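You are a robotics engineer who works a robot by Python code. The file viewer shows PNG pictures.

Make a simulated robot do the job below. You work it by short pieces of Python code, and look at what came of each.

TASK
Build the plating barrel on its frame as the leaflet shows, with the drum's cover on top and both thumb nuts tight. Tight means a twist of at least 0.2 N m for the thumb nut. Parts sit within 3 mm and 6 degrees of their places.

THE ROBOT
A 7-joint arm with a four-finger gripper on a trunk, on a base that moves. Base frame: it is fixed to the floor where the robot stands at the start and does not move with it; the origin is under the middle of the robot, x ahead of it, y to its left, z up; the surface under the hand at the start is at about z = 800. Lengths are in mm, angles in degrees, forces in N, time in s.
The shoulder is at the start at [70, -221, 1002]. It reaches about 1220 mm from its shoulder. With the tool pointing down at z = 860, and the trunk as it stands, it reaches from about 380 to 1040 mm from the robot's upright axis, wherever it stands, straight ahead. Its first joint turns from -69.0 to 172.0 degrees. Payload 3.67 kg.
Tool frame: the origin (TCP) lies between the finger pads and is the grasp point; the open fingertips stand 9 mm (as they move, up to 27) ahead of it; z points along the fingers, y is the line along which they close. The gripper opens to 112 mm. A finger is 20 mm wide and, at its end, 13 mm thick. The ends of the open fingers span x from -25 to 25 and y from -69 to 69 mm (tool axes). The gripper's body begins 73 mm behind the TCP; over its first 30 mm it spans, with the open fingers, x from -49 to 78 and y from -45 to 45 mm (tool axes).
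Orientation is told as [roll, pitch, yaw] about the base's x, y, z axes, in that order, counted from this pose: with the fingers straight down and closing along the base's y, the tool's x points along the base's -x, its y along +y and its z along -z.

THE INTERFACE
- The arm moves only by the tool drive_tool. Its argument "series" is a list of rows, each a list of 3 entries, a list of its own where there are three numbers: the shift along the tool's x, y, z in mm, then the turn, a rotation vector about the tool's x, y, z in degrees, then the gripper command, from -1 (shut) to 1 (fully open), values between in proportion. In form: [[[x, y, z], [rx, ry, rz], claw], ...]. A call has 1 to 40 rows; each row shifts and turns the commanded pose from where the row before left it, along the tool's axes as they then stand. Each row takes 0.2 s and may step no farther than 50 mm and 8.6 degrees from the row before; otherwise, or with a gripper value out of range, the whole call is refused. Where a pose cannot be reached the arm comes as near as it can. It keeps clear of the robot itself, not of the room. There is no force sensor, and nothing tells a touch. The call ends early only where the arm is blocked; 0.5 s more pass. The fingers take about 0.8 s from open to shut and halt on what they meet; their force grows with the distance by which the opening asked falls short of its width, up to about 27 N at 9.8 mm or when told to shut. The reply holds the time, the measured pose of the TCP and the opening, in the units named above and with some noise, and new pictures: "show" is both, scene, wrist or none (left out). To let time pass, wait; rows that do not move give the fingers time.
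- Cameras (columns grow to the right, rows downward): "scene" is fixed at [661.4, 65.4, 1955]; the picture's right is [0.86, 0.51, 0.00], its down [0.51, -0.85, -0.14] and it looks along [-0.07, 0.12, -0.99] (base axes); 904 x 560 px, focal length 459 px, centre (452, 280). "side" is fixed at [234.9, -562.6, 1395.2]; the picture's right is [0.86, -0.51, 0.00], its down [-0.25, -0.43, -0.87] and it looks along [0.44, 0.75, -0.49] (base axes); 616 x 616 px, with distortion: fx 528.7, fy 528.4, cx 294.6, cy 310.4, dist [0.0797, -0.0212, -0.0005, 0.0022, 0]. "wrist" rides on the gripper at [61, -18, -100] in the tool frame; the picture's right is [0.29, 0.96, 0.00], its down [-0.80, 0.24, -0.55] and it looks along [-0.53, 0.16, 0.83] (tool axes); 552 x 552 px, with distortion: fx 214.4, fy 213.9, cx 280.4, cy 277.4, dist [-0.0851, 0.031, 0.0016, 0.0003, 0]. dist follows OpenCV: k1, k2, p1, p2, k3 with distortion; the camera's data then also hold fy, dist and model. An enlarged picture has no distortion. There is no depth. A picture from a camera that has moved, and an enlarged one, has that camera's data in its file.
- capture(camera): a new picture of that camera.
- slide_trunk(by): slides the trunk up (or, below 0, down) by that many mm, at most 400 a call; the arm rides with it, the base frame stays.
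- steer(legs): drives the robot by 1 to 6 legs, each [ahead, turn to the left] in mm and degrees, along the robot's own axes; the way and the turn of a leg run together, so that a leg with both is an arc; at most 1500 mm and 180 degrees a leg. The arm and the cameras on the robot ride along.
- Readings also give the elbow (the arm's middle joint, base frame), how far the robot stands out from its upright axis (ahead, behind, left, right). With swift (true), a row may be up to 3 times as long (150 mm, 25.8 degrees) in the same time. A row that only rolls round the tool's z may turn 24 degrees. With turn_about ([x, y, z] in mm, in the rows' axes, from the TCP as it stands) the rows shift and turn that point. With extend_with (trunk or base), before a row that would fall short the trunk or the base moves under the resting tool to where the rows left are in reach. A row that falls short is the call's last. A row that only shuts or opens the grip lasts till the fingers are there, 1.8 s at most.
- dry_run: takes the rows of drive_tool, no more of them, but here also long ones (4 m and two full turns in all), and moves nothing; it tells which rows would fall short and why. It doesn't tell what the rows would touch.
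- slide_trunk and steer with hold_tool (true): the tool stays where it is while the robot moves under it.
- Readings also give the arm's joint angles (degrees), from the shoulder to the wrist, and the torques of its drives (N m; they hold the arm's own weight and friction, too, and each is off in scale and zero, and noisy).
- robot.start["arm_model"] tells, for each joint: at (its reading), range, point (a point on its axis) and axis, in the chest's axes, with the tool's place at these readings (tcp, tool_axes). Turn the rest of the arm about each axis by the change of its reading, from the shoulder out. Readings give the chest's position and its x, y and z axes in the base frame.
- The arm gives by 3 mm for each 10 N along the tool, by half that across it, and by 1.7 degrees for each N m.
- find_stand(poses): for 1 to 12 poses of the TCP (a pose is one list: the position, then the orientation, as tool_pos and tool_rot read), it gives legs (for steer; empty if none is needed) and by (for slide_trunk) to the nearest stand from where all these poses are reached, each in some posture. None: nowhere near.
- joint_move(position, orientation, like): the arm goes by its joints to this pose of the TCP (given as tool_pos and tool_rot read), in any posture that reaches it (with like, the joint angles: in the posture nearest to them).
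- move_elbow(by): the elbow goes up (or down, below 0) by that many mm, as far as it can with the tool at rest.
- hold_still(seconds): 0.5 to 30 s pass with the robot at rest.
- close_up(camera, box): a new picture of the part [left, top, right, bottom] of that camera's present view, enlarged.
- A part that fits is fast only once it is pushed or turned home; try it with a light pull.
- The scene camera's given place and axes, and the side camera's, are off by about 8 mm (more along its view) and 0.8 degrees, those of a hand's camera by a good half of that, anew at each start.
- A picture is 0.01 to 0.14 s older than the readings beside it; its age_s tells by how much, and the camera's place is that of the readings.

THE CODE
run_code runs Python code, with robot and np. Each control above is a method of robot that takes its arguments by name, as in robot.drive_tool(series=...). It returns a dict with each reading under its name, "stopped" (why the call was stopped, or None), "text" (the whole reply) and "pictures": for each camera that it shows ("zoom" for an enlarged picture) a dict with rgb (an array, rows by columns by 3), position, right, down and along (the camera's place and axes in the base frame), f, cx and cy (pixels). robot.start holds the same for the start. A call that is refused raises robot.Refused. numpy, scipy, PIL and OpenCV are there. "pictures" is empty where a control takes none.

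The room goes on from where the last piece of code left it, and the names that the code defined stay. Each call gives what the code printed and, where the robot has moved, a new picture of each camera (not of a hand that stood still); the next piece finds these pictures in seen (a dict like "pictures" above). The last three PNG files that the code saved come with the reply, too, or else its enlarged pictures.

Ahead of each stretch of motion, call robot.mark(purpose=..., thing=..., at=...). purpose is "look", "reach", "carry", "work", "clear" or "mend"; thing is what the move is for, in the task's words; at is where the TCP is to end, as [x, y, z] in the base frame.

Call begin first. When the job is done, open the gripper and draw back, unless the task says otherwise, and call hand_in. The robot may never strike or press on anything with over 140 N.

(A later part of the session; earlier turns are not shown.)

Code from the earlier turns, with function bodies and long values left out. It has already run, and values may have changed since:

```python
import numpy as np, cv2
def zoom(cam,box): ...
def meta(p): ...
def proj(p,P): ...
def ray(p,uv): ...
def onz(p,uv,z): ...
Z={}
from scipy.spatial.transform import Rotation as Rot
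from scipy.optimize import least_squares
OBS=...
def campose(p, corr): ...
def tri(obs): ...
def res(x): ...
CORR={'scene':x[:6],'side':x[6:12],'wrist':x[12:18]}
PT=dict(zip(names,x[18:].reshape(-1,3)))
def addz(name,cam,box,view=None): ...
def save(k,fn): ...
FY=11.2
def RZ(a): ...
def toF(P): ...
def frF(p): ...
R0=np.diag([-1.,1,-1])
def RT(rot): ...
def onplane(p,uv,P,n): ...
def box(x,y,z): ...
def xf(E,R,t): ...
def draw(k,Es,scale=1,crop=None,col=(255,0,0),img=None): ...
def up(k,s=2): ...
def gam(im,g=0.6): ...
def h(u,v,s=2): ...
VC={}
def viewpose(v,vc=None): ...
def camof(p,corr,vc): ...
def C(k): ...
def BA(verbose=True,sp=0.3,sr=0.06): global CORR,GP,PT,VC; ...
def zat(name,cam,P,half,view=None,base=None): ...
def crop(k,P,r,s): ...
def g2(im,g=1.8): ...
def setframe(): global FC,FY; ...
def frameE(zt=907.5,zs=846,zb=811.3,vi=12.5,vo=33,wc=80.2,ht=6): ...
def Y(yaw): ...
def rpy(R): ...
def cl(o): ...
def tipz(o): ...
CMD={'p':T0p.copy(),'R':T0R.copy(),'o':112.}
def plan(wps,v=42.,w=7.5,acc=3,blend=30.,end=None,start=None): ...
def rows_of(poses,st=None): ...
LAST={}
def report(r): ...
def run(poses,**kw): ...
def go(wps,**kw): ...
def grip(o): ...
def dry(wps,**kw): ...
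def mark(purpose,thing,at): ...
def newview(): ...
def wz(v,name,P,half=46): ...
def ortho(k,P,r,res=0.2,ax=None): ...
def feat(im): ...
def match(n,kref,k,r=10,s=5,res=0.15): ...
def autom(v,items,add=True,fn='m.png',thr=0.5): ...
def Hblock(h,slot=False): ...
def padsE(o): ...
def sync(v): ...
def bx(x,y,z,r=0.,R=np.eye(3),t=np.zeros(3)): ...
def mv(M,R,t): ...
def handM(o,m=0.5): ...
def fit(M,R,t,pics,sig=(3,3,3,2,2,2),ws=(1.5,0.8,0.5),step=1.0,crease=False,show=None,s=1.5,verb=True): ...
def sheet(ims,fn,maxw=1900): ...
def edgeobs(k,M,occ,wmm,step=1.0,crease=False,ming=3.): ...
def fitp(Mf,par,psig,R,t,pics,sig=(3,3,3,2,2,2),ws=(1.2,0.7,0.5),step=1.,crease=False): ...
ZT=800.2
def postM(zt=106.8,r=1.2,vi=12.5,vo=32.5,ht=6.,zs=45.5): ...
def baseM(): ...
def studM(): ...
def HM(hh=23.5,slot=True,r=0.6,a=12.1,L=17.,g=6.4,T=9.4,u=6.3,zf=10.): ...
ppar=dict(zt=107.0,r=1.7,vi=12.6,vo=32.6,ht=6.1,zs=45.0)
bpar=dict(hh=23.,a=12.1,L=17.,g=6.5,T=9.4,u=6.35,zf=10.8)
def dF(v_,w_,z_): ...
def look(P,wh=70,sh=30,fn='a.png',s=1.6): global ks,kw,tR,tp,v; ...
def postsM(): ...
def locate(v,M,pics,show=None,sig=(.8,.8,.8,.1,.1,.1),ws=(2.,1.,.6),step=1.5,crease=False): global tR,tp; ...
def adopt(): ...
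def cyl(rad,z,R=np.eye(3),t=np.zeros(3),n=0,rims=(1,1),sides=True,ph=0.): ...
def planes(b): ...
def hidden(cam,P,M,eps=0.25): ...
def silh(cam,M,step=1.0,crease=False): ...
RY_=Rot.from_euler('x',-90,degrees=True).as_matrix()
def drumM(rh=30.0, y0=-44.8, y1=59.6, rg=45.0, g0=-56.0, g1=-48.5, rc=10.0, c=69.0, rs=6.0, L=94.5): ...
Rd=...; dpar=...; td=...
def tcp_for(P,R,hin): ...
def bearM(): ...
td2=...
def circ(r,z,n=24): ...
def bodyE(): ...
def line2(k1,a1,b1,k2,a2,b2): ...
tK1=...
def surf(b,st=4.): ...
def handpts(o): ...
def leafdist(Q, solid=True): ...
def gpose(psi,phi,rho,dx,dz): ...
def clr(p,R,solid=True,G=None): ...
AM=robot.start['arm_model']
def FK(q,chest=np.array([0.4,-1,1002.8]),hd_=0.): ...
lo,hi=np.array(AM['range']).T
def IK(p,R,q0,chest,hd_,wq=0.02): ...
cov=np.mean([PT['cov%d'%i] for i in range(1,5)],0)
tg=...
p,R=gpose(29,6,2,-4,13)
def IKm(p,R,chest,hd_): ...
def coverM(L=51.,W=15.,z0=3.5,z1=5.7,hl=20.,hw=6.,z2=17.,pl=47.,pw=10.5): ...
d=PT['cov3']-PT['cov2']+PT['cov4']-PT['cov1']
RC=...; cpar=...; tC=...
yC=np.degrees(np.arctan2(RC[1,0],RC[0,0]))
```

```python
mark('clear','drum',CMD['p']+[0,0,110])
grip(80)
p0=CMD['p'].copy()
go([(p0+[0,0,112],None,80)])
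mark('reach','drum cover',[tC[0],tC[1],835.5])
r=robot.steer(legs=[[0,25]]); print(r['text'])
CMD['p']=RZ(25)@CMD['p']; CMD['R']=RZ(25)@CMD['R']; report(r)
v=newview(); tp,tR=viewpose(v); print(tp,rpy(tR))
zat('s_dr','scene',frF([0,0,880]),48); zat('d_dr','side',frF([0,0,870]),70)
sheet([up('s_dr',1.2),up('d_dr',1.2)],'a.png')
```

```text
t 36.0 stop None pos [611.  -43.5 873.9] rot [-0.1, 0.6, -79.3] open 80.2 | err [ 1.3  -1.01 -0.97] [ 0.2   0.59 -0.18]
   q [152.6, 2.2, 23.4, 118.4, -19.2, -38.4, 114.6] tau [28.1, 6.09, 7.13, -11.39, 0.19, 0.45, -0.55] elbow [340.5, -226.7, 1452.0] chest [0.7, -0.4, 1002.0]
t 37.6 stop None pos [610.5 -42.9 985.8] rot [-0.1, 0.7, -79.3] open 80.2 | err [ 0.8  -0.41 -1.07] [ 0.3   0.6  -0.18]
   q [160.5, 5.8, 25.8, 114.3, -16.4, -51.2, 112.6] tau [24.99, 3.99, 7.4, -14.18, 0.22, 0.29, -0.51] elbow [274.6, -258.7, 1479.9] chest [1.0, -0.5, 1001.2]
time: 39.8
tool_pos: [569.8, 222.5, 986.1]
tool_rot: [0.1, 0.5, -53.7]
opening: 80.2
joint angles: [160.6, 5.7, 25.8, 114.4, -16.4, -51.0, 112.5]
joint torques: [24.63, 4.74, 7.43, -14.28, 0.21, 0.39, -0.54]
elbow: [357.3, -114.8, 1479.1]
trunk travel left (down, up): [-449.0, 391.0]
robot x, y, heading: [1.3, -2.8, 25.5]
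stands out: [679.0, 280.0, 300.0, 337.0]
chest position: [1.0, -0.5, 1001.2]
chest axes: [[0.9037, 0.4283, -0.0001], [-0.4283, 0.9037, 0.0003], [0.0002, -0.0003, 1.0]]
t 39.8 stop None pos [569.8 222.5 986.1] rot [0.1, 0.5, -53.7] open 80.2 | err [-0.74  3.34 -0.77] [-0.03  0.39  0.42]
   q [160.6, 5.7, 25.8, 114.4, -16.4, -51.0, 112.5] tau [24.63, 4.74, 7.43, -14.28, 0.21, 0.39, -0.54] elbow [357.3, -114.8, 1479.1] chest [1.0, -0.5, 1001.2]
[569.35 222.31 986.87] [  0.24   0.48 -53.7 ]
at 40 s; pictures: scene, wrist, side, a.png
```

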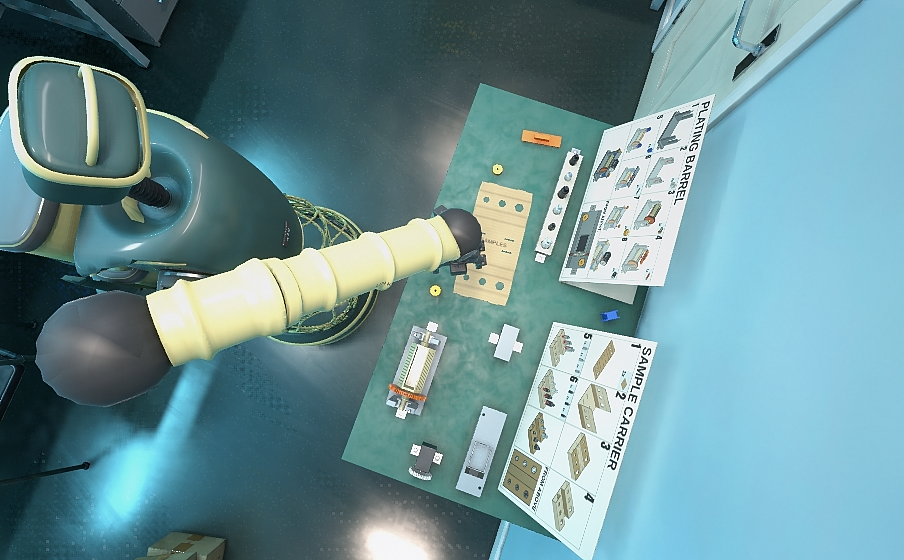

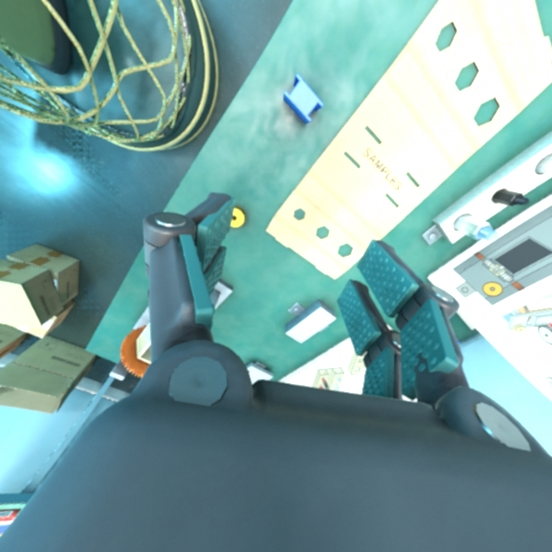

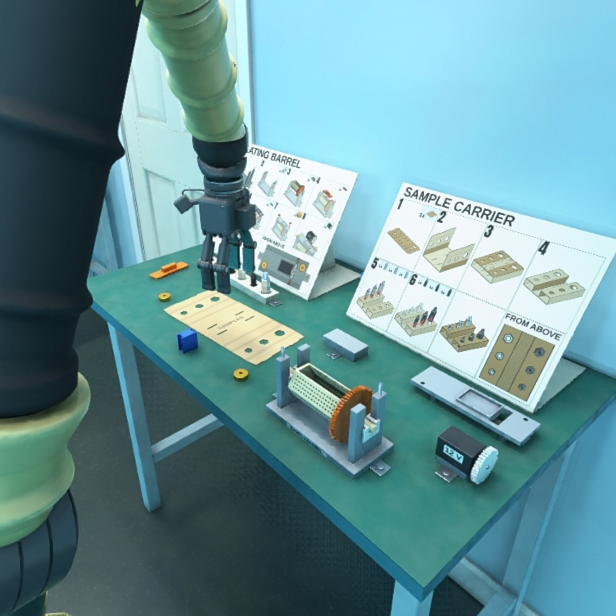

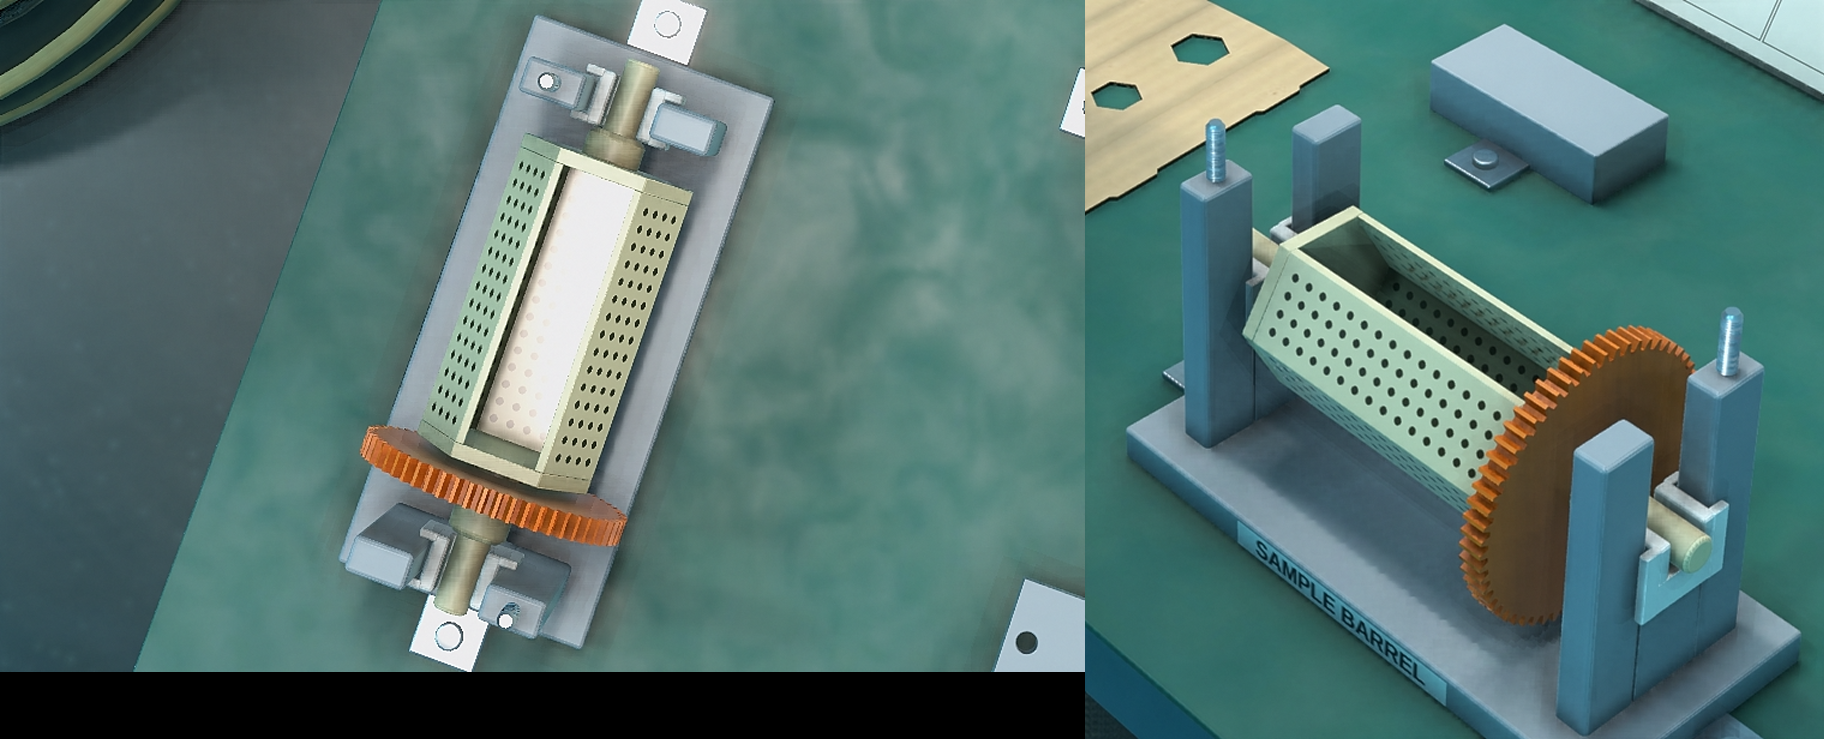

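```python
occ=postsM()+baseM()+bearM()+studM()
RD,tD=fit(drumM(**dpar),RZ(FY),frF([0,0,862]),[('s_dr',occ),('d_dr',occ)],sig=(1,1,1,.3,3,.3),ws=(1.5,1,.6))
print('drum',toF(tD),Rot.from_matrix(RZ(FY).T@RD).as_rotvec(degrees=True))
autom(v,[('hex1','s_blue',12),('hex2','s_blue',14),('hex3','s_blue',16),('card2','s_blue',8),('card3','s_drum',8),('hex4','w_right',10),('hex5','w_right',12),('leafA','s_blue2',8)])
OBS['leafA'].pop(v+'_leafA',None)
def resect(v,sp=.7,sr=.1):
    global tp,tR
    ob=[(k,PT[n],uv) for n in OBS for k,uv in OBS[n].items() if Z[k].get('view')==v and Z[k]['cam']=='wrist']
    def f(c): return np.concatenate([(proj(camof(Z[k],CORR,{v:c}),P)[0]-uv)/1.5 for k,P,uv in ob]+[c/np.array([sp]*3+[sr]*3)])
    s=least_squares(f,np.zeros(6),loss='soft_l1'); VC[v]=s.x; tp,tR=viewpose(v); print('resect',s.x,tp,rpy(tR),'true-cmd',tp-CMD['p'])
resect(v); adopt()
wp=[([tC[0]-3,tC[1]-40,935],Y(yC-5),40),([tC[0],tC[1],885],Y(yC),36),([tC[0],tC[1],836.3],None,32,22)]
r=dry(wp,blend=35)
```

```text
fit d [ 0.57  0.77 -0.04 -0.08 -3.89 -0.  ] sd [0.02 0.03 0.04 0.05 0.1  0.02] n [550, 263] mad 0.13
drum [  0.57   0.77 861.96] [-0.08 -3.89 -0.  ]
hex1 0.95 [0.9  1.29]
hex2 0.93 [0.88 1.29]
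hex3 0.92 [0.89 1.52]
card2 0.95 [0.99 1.33]
card3 0.97 [0.9 1.4]
hex4 0.86 [0.11 1.5 ]
hex5 0.86 [0.13 1.5 ]
leafA 0.61 [1.89 1.65]
resect [ 1.11  0.9  -0.45  0.   -0.07  0.01] [570.46 223.21 986.41] [  0.29   0.44 -53.69] true-cmd [-0.08  4.04 -0.46]
16 rows
every row is in reach
at 40 s; pictures: scene, wrist, side, m.png
```

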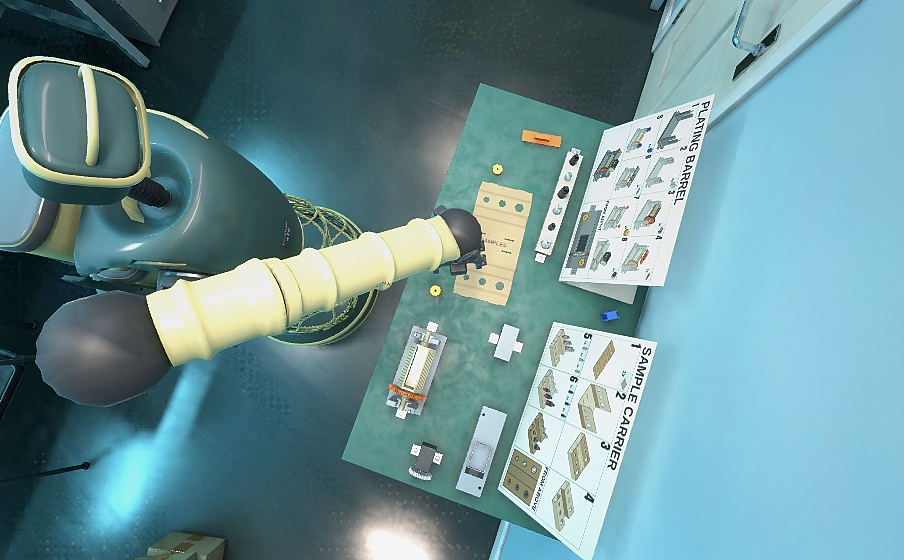

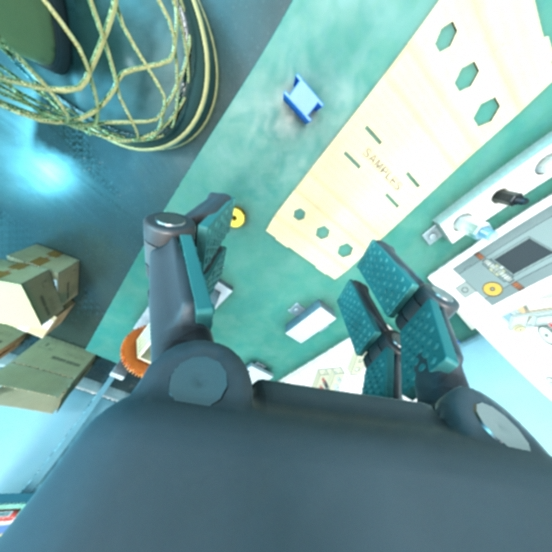

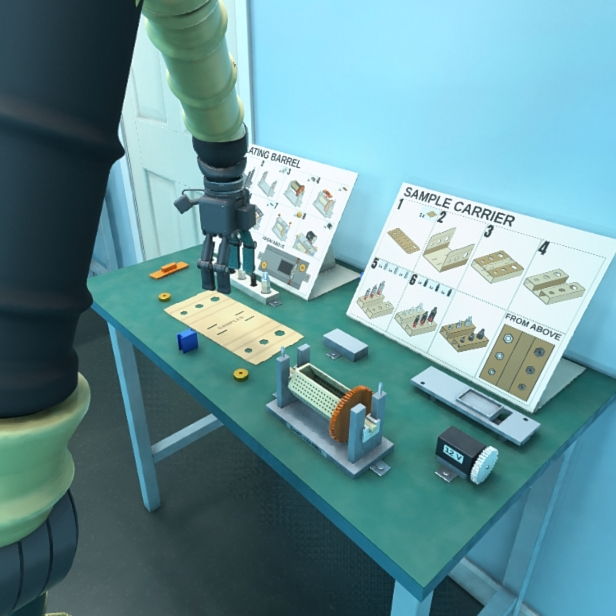

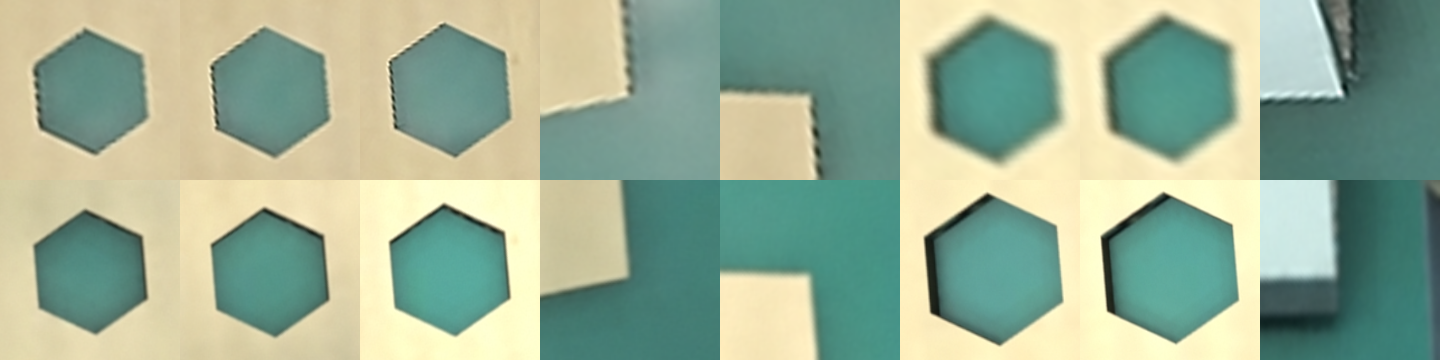

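```python
go(wp,blend=35)
look(tC+[0,0,10],wh=110,sh=25)
hand=mv(handM(32),tR,tp)
kc=wz(v,'c2',tC+RC@[-40,0,5],70)
Rb,tb=fit(coverM(**cpar),RC,tC,[(kw,hand),(kc,hand)],sig=(2,2,2,.2,.2,.5),ws=(2.5,1.5,.7),show='b.png')
print('cover in tool',tR.T@(tb-tp),Rot.from_matrix((tR@R0).T@Rb).as_rotvec(degrees=True))
```

```text
t 43.2 stop None pos [588.3 639.  836.4] rot [0.0, 0.1, 18.7] open 32.2 | err [-0.11 -1.76  0.1 ] [-0.03  0.09  0.05]
   q [118.0, -19.8, 44.0, 55.7, -32.3, -68.6, 58.4] tau [41.78, 13.88, 10.41, -14.63, 0.06, 0.37, -0.51] elbow [465.9, 198.9, 1206.3] chest [0.8, -0.1, 1001.9]
v13 [587.74 640.65 836.73] [103.23 669.29 836.73] [ 0.04 -0.01 18.65]
fit d [-1.15  0.37 -0.43 -0.23 -0.28 -0.15] sd [0.04 0.05 0.16 0.16 0.14 0.05] n [215, 135] mad 0.05
cover in tool [ 0.49  0.23 36.12] [-0.3  -0.34 -0.16]
at 43 s; pictures: scene, wrist, side, a.png, b.png
```

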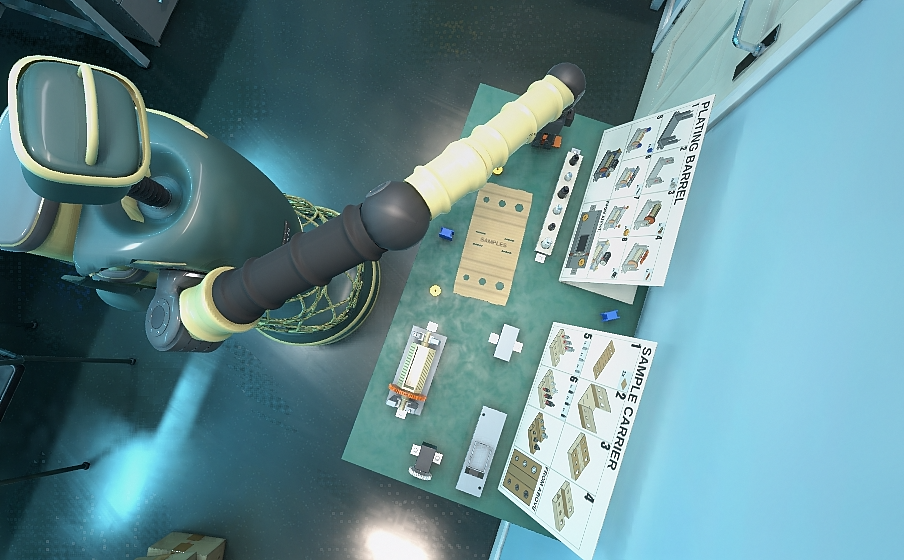

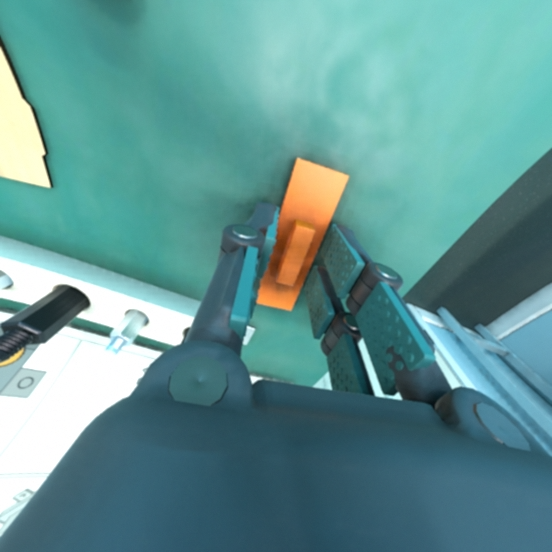

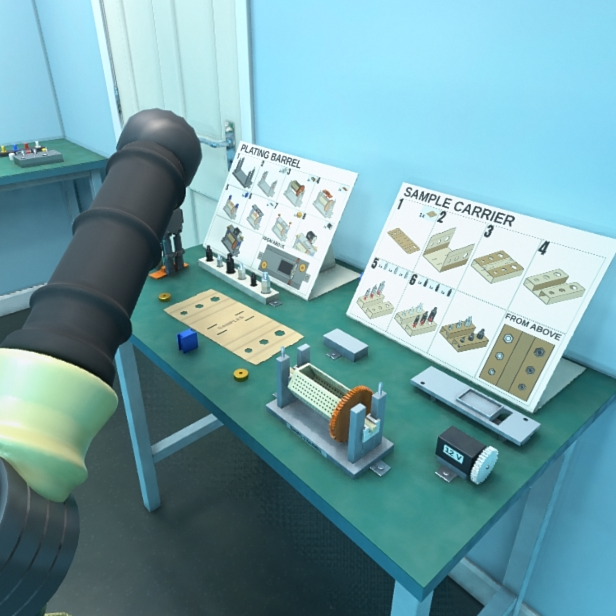

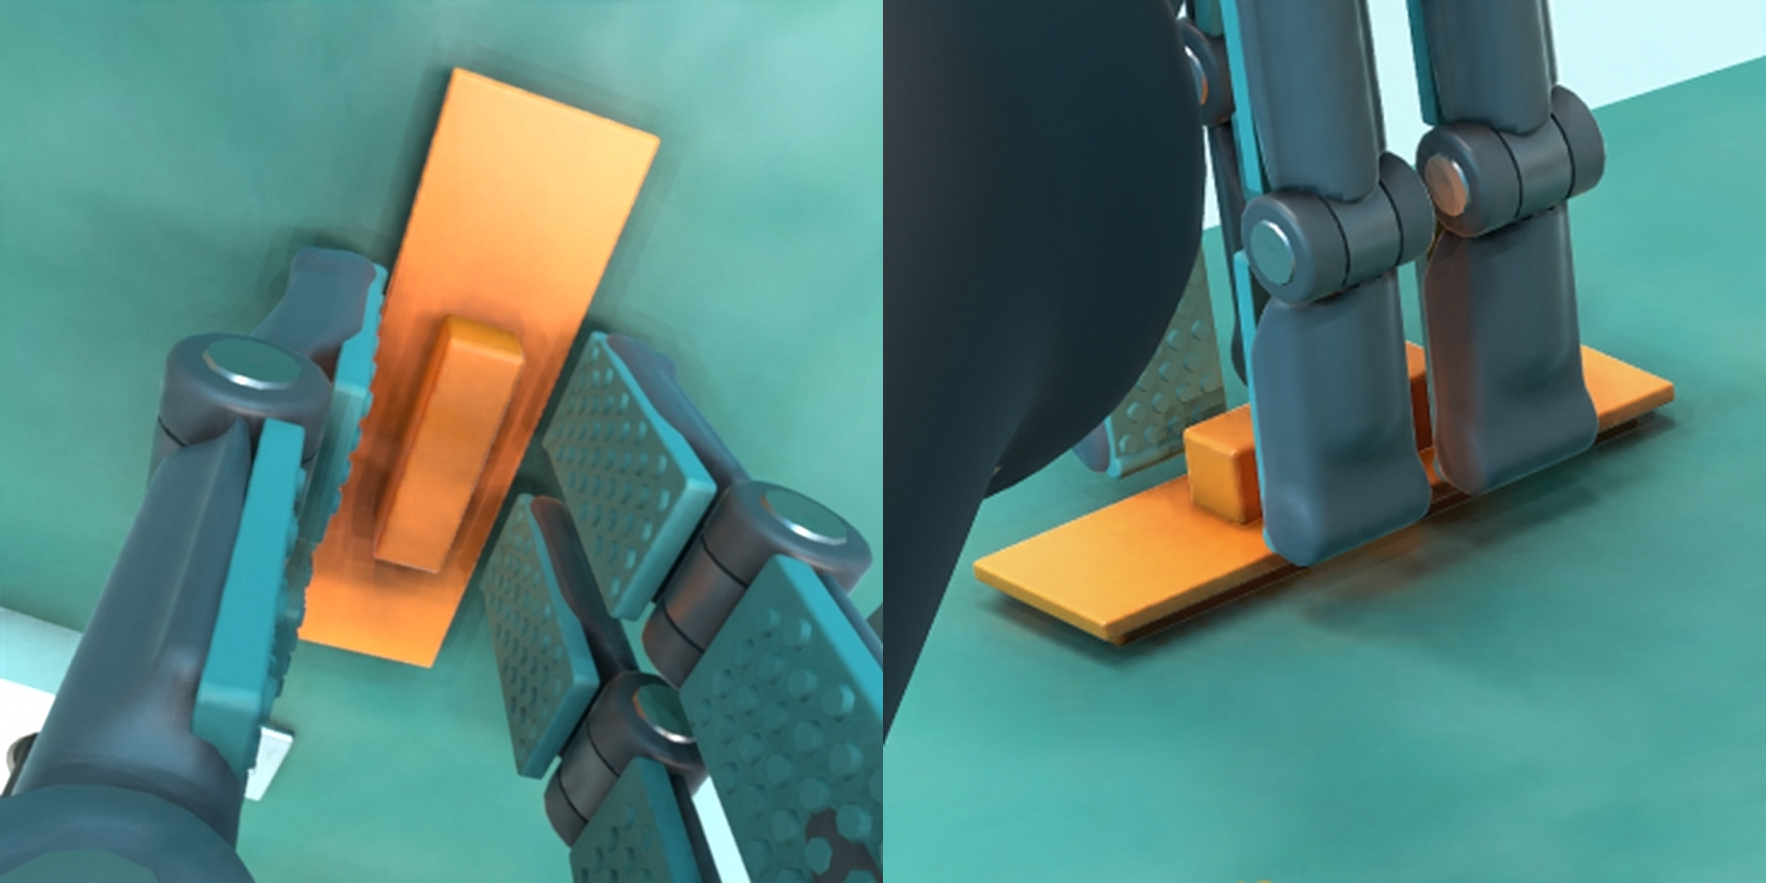

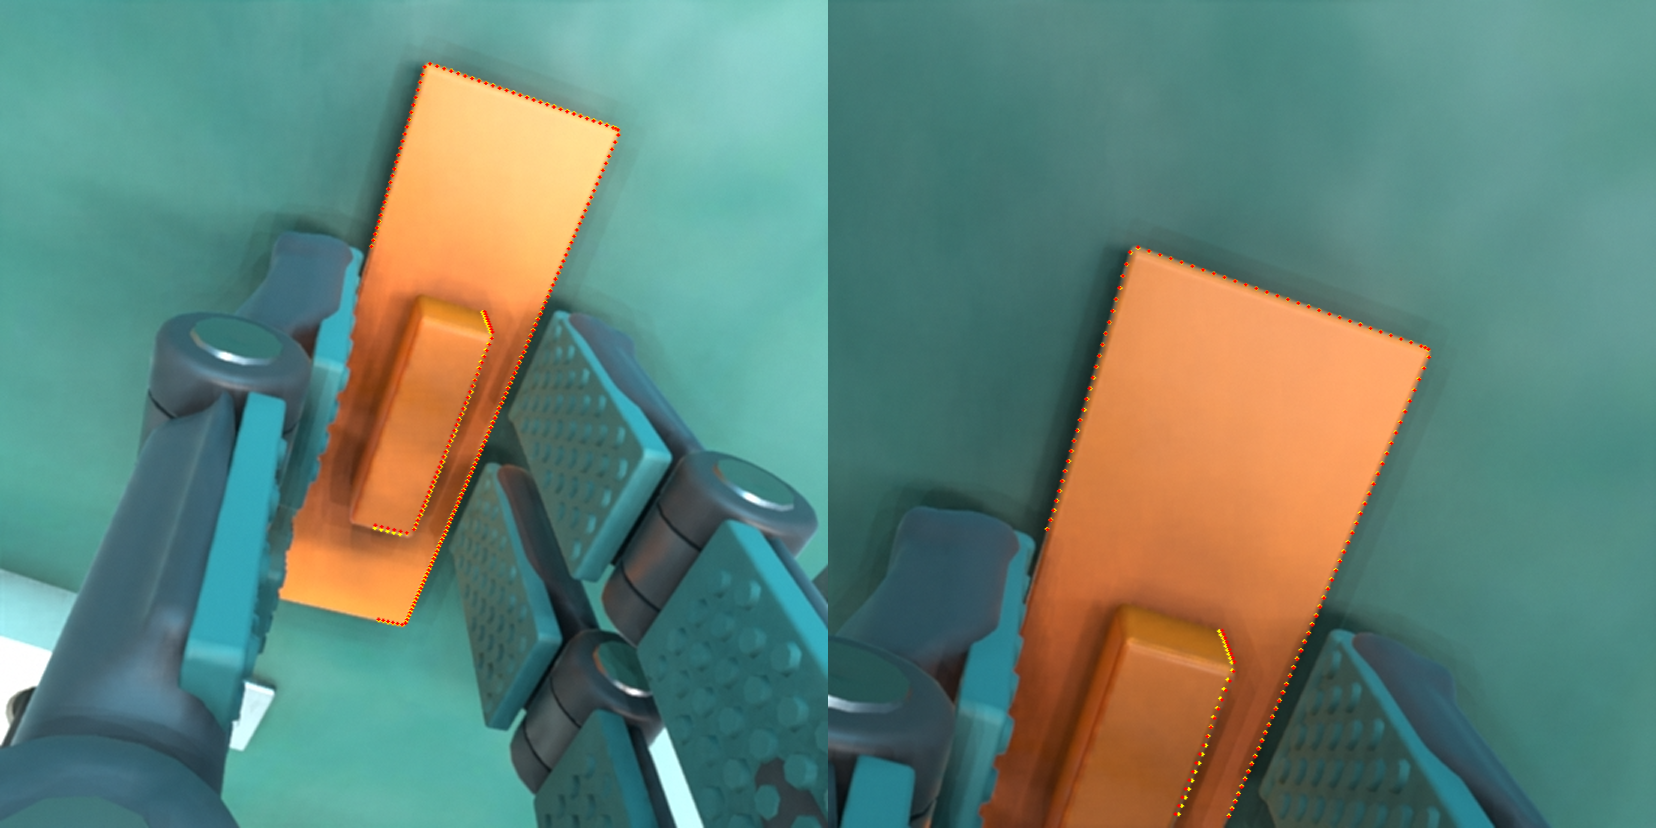

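```python
hc=tR.T@(tb-tp)+[0,-0.2,-1.3]
run([(CMD['p']+[0,0,-1.3],CMD['R'],24),(CMD['p']+[0,0,-1.3],CMD['R'],0)])
RCt=RD@RZ(-90); Rt=RCt@R0
T=tcp_for(tD+RD@[0,7.6,31],Rt,hc); print(T,rpy(Rt))
mark('carry','drum cover onto the drum',T-[0,0,8])
p0=CMD['p'].copy()
go([(p0+[0,-5,90],None,None),([T[0]-5,T[1]+90,1000],Rot.from_euler('z',12,degrees=True).as_matrix()@Rt,None),([T[0],T[1],985],Rt,None,22),(T,None,None,16)],blend=28)
look(tD+[0,0,28],wh=110,sh=50)
```

```text
t 44.0 stop None pos [587.8 639.1 835.9] rot [0.0, 0.1, 18.7] open 12.0 | err [-0.61 -1.66  0.9 ] [-0.03  0.09  0.05]
   q [118.0, -19.9, 44.0, 55.7, -32.2, -68.5, 58.4] tau [41.92, 13.65, 10.09, -14.32, 0.12, 0.3, -0.55] elbow [465.9, 198.9, 1206.3] chest [0.9, -0.1, 1001.9]
[603.24 -29.1  927.62] [  3.89  -0.08 -79.47]
t 49.8 stop None pos [601.4 -31.8 927.1] rot [3.5, 0.2, -79.6] open 12.0 | err [-1.84 -2.7  -0.52] [ 0.21  0.44 -0.13]
   q [166.4, 41.1, 16.3, 132.0, -56.5, -56.5, 151.4] tau [18.56, -19.11, 14.13, -10.39, 0.04, 0.35, -0.51] elbow [415.7, -416.3, 1381.8] chest [1.0, -0.6, 1001.7]
v14 [601.05 -28.9  927.25] [ -6.05   8.58 927.25] [  3.53   0.06 -79.77]
at 50 s; pictures: scene, wrist, side, a.png
```

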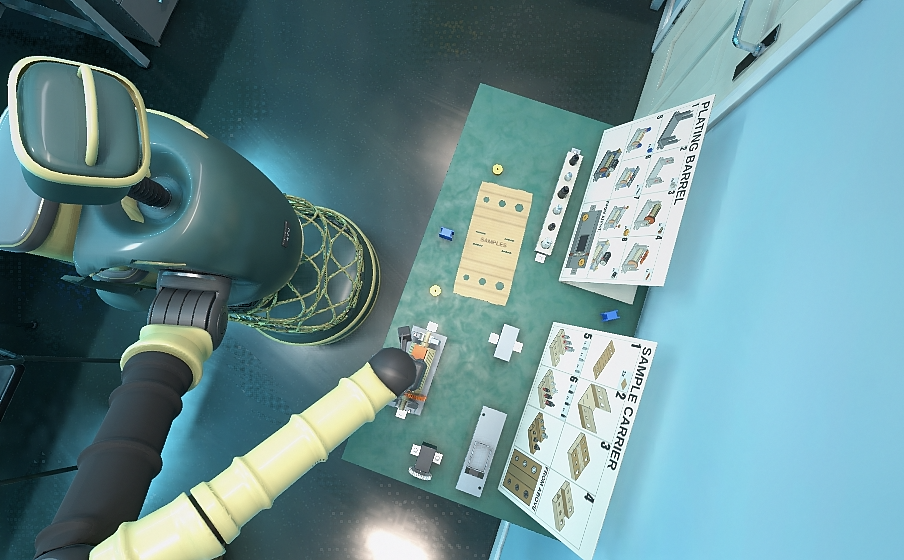

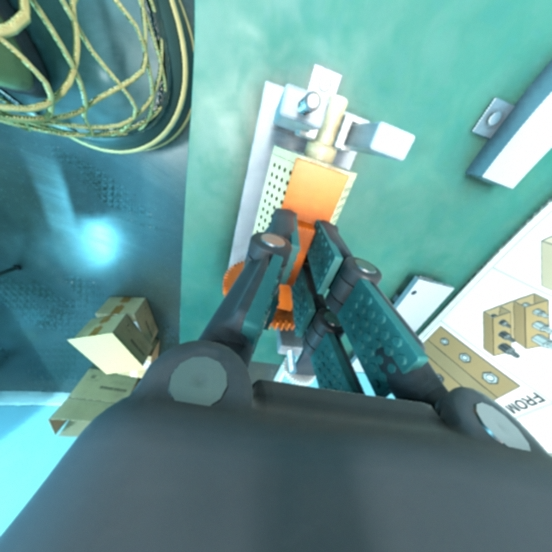

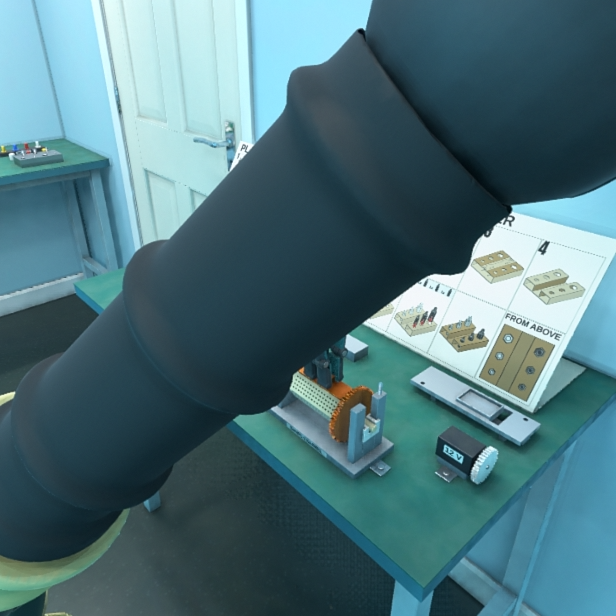

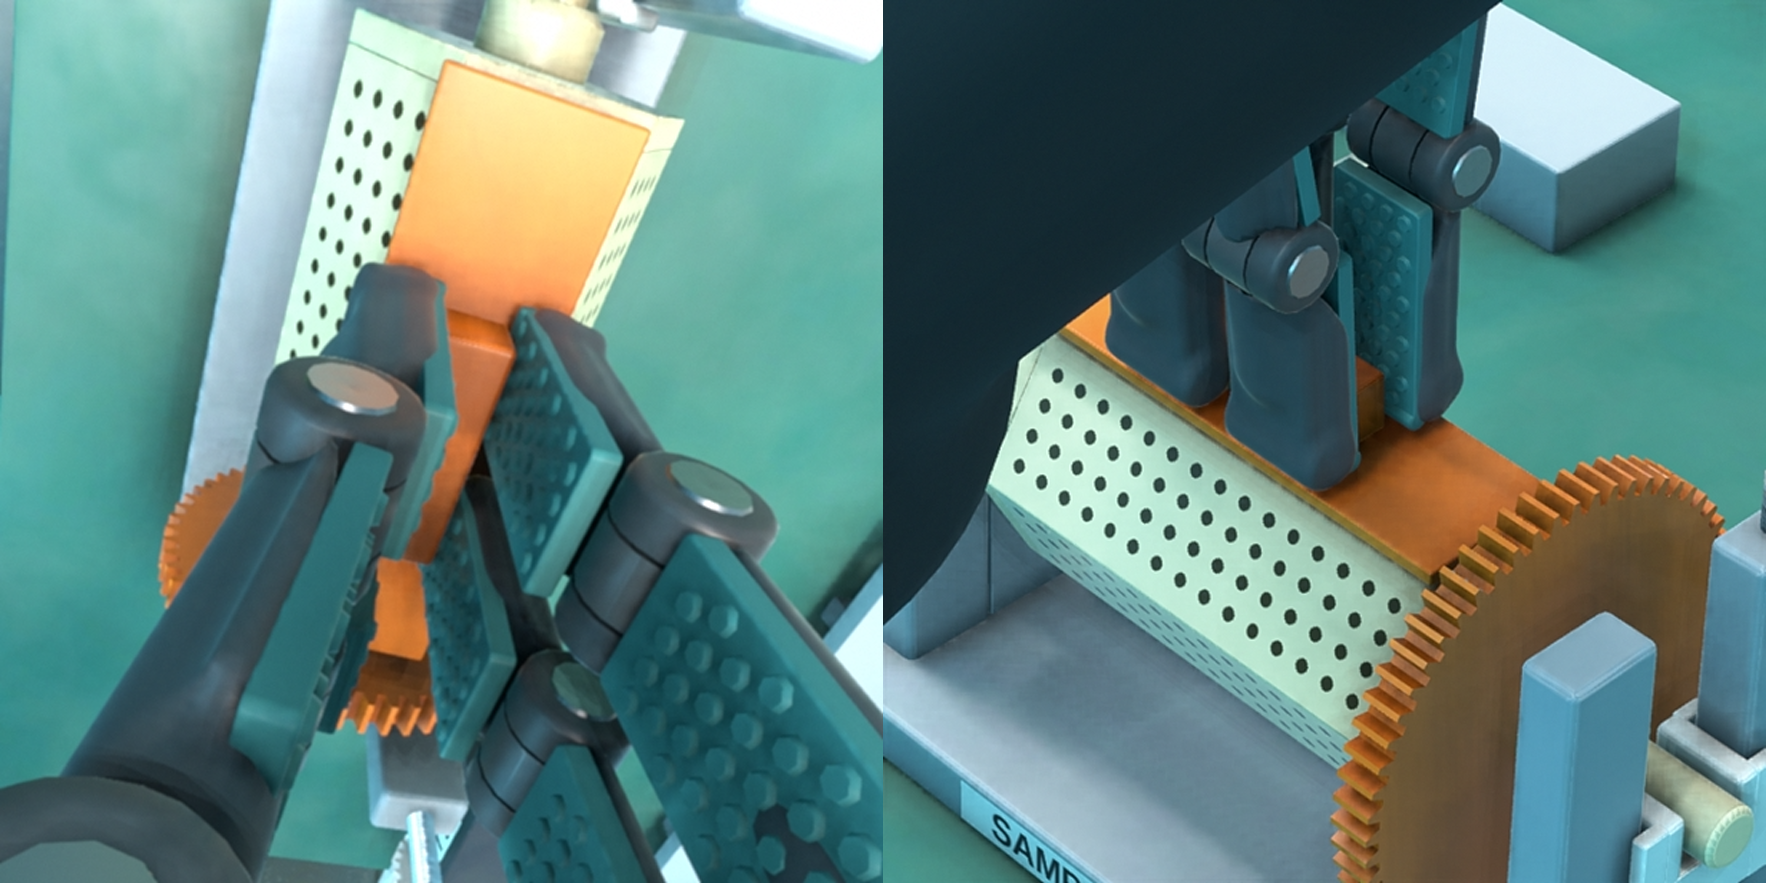

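```python
k2=wz(v,'p2',frF([0,70,885]),75)
hand=mv(handM(12),tR,tp); occ=hand+mv(coverM(**cpar),tR@R0,tp+tR@hc)+mv(drumM(**dpar),RD,tD)+studM()
locate(v,postsM()+baseM()+bearM(),[(kw,occ),(k2,occ)])
hand=mv(handM(12),tR,tp); fixed=postsM()+baseM()+bearM()+studM()
gearM=mv([cyl(46.5,(-56.5,-48),RY_)],RD,tD)
Rb,tb=fit(coverM(**cpar),tR@R0,tp+tR@hc,[(kw,hand),(k2,hand),(ks,hand+gearM)],sig=(1,.3,1,.5,.5,.3),ws=(1.5,1,.6),show='a.png')
print('cover in tool',tR.T@(tb-tp),Rot.from_matrix((tR@R0).T@Rb).as_rotvec(degrees=True))
occ=fixed+hand+mv(coverM(**cpar),Rb,tb)
RD2,tD2=fit(drumM(**dpar),RD,tD,[(kw,occ),(k2,occ),(ks,occ)],sig=(.5,.5,.3,.2,3,.2),ws=(1.5,1,.6),show='b.png')
print('drum',toF(tD2),Rot.from_matrix(RZ(FY).T@RD2).as_rotvec(degrees=True))
print('cover in drum',RD2.T@(tb-tD2),Rot.from_matrix(RD2.T@Rb@RZ(90)).as_rotvec(degrees=True))
# the opening, from the earlier scene picture
for uv in [(567,165),(640,193),(468,428),(541,455)]:
    print(RD.T@(onplane(C('s_dr'),h(*uv,1.2),tD+RD@[0,0,25.9],RD[:,2])-tD))
```

```text
fit d [-0.92  0.33 -0.52  0.06  0.19 -0.16] sd [0.07 0.05 0.16 0.04 0.03 0.03] n [156, 285] mad 0.06
tool [601.97 -29.22 927.78] [ -5.2    8.1  927.78] [  3.71  -0.04 -79.61] true-cmd [-1.27 -0.12  0.15]
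fit d [-0.07  0.13 -1.45  1.14 -0.17 -0.06] sd [0.04 0.07 0.1  0.19 0.16 0.1 ] n [110, 83, 83] mad 0.04
cover in tool [ 0.56  0.16 36.27] [ 1.14 -0.17 -0.06]
fit d [ 0.1   0.15  1.35 -0.02  3.39 -0.02] sd [0.03 0.03 0.09 0.07 0.26 0.04] n [164, 243, 156] mad 0.09
drum [  0.58   0.92 863.32] [-0.1  -0.5  -0.03]
cover in drum [-3.03  7.65 28.32] [-0.11 -4.35 -0.18]
[-9.37 55.45 25.9 ]
[16.46 54.96 25.9 ]
[-10.68 -34.63  25.9 ]
[ 14.76 -34.55  25.9 ]
at 50 s; pictures: a.png, b.png
```

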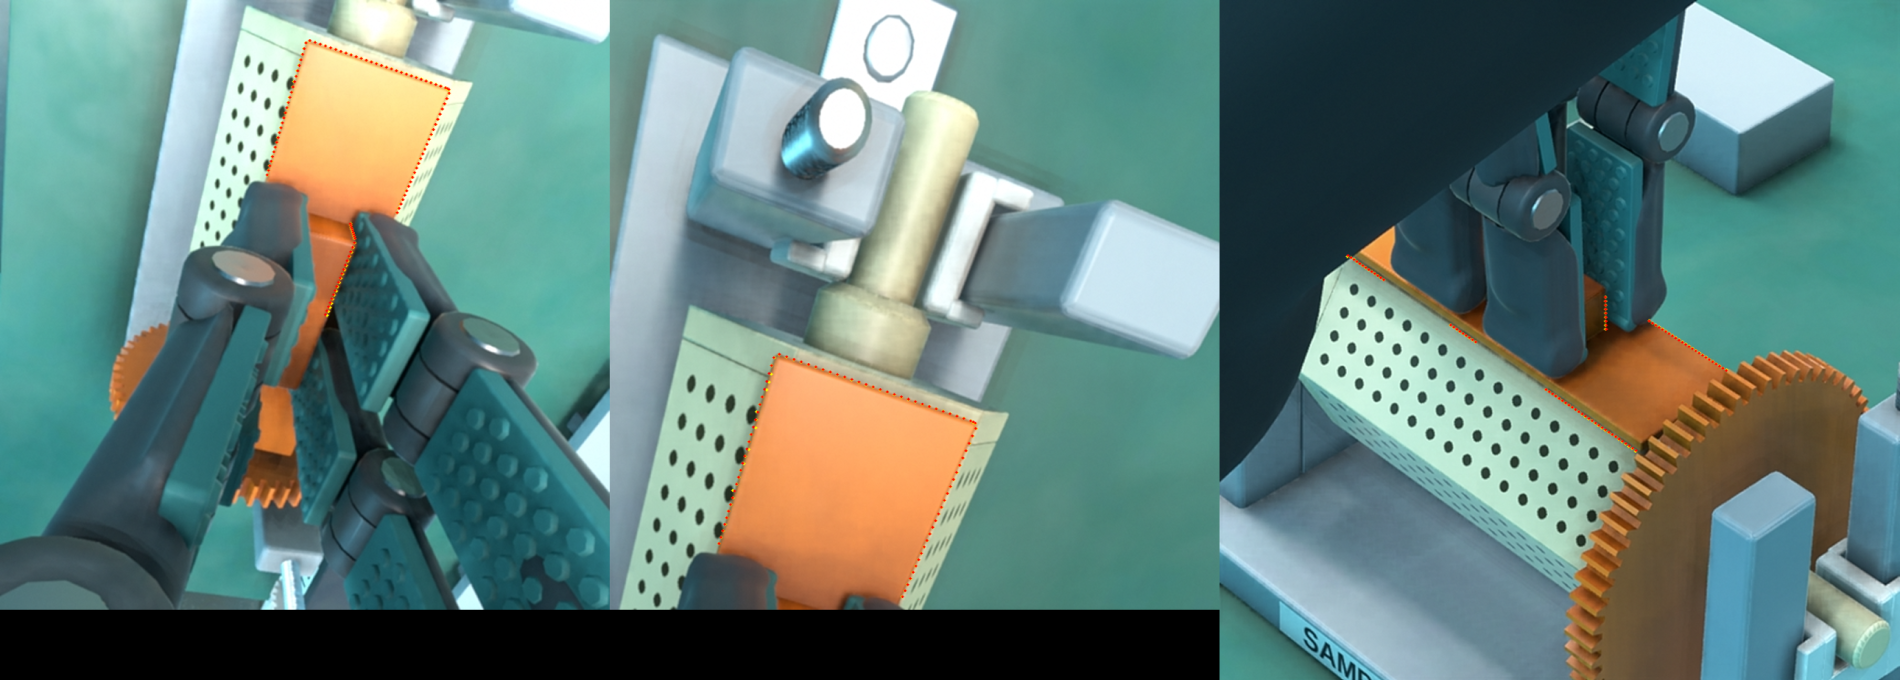

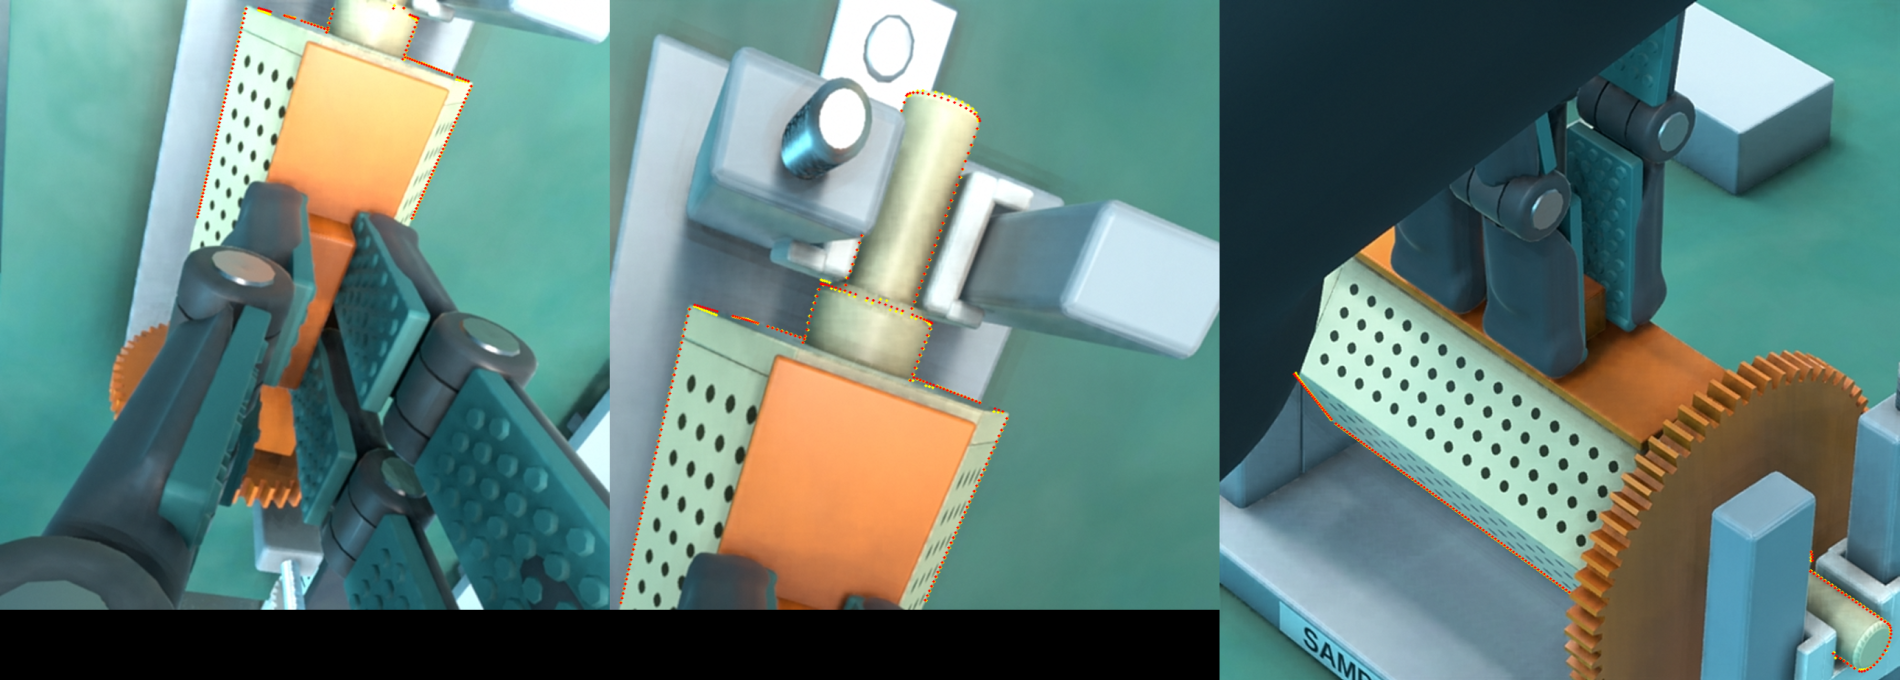

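```python
RD3,tD3=fit(drumM(**dpar),RD2,tD2,[('s_dr',fixed),('d_dr',fixed)],sig=(1,1,1,.3,3,.3),ws=(1,.6),show='a.png',s=1.2)
print('drum',toF(tD3),Rot.from_matrix(RZ(FY).T@RD3).as_rotvec(degrees=True))
for uv in [(567,165),(640,193),(468,428),(541,455)]:
    print(RD3.T@(onplane(C('s_dr'),h(*uv,1.2),tD3+RD3@[0,0,25.9],RD3[:,2])-tD3))
for uv in [(505,40),(755,106),(283,727),(438,752)]:
    print(Rd.T@(onplane(C('v9_hand'),h(*uv,1.6),td+Rd@[0,0,25.9],Rd[:,2])-td))
```

```text
fit d [0.03 0.1  0.26 0.08 1.68 0.04] sd [0.01 0.02 0.03 0.03 0.11 0.02] n [563, 325] mad 0.04
drum [  0.61   1.02 863.58] [-0.02  1.17  0.01]
[-11.47  55.31  25.9 ]
[14.12 54.75 25.9 ]
[-12.8  -34.54  25.9 ]
[ 12.41 -34.73  25.9 ]
[-12.16  53.21  25.9 ]
[12.02 54.96 25.9 ]
[-12.05 -39.66  25.9 ]
[ 13.01 -38.4   25.9 ]
at 50 s; pictures: a.png
```

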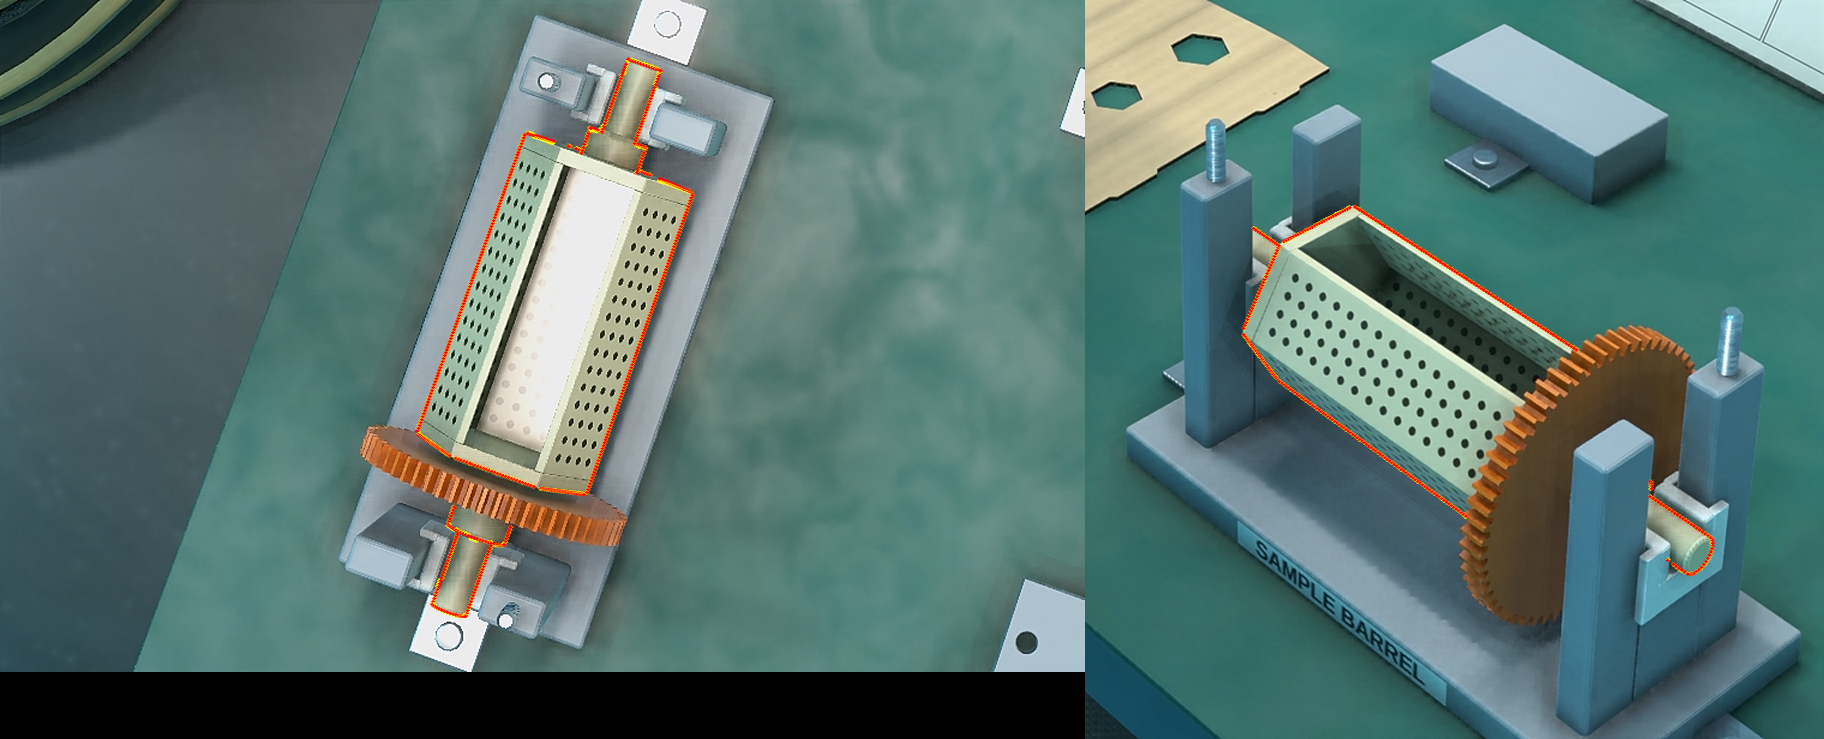

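```python
ppar['zs']=45.9; 
def bearM(): return mv(HM(**bpar),RZ(FY),frF([0,80,ZT+45.9]))+mv(HM(**bpar),RZ(FY),frF([0,-80,ZT+45.9]))
adopt(); hc=tR.T@(tb-tp)
tD=(tD2+tD3)/2; RD=RZ(FY)@Rot.from_euler('y',0.7,degrees=True).as_matrix()
Rt=RD@RZ(-90)@Rot.from_rotvec(np.radians([-0.5,0.1,0.05])).as_matrix()@R0
go([(tcp_for(tD+RD@[0,7.6,27.8],Rt,hc),Rt,None,4),(tcp_for(tD+RD@[0,7.6,22.0],Rt,hc),None,None,3)],blend=0.7,w=3)
look(tD+[0,0,28],wh=110,sh=50)
k2=wz(v,'p2',frF([0,70,885]),75)
hand=mv(handM(12),tR,tp); occ=hand+mv(coverM(**cpar),tR@R0,tp+tR@hc)+mv(drumM(**dpar),RD,tD)+studM()
locate(v,postsM()+baseM()+bearM(),[(kw,occ),(k2,occ)])
hand=mv(handM(12),tR,tp)
Rb,tb=fit(coverM(**cpar),tR@R0,tp+tR@hc,[(kw,hand),(k2,hand)],sig=(1,.3,1,.5,.5,.3),ws=(1.,.6))
print('cover in tool',tR.T@(tb-tp),'in drum',RD.T@(tb-tD),Rot.from_matrix(RD.T@Rb@RZ(90)).as_rotvec(degrees=True))
```

```text
t 51.4 stop None pos [608.3 -28.3 921.8] rot [-0.8, 0.2, -79.6] open 12.0 | err [-0.25 -0.16  0.09] [ 0.17 -0.38 -0.18]
   q [163.8, 41.3, 17.1, 129.4, -52.8, -59.0, 148.1] tau [20.04, -18.3, 13.82, -9.41, 0.27, 0.27, -0.53] elbow [433.4, -410.7, 1375.0] chest [0.9, -0.5, 1001.7]
v15 [607.21 -28.42 921.81] [  0.09   7.92 921.81] [ -0.85   0.12 -79.53]
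fit d [-0.98 -0.63 -0.31  0.14  0.21 -0.02] sd [0.06 0.05 0.14 0.04 0.03 0.02] n [165, 306] mad 0.05
tool [608.19 -27.79 922.13] [  1.17   8.37 922.13] [ -0.67  -0.06 -79.51] true-cmd [-0.36  0.36  0.41]
fit d [ 0.18 -0.1   0.33 -0.51 -0.    0.05] sd [0.05 0.11 0.32 0.34 0.42 0.13] n [110, 82] mad 0.06
cover in tool [ 0.38  0.06 35.94] in drum [-0.06  7.74 22.74] [-0.06  0.48  0.01]
at 53 s; pictures: scene, wrist, side, a.png
```

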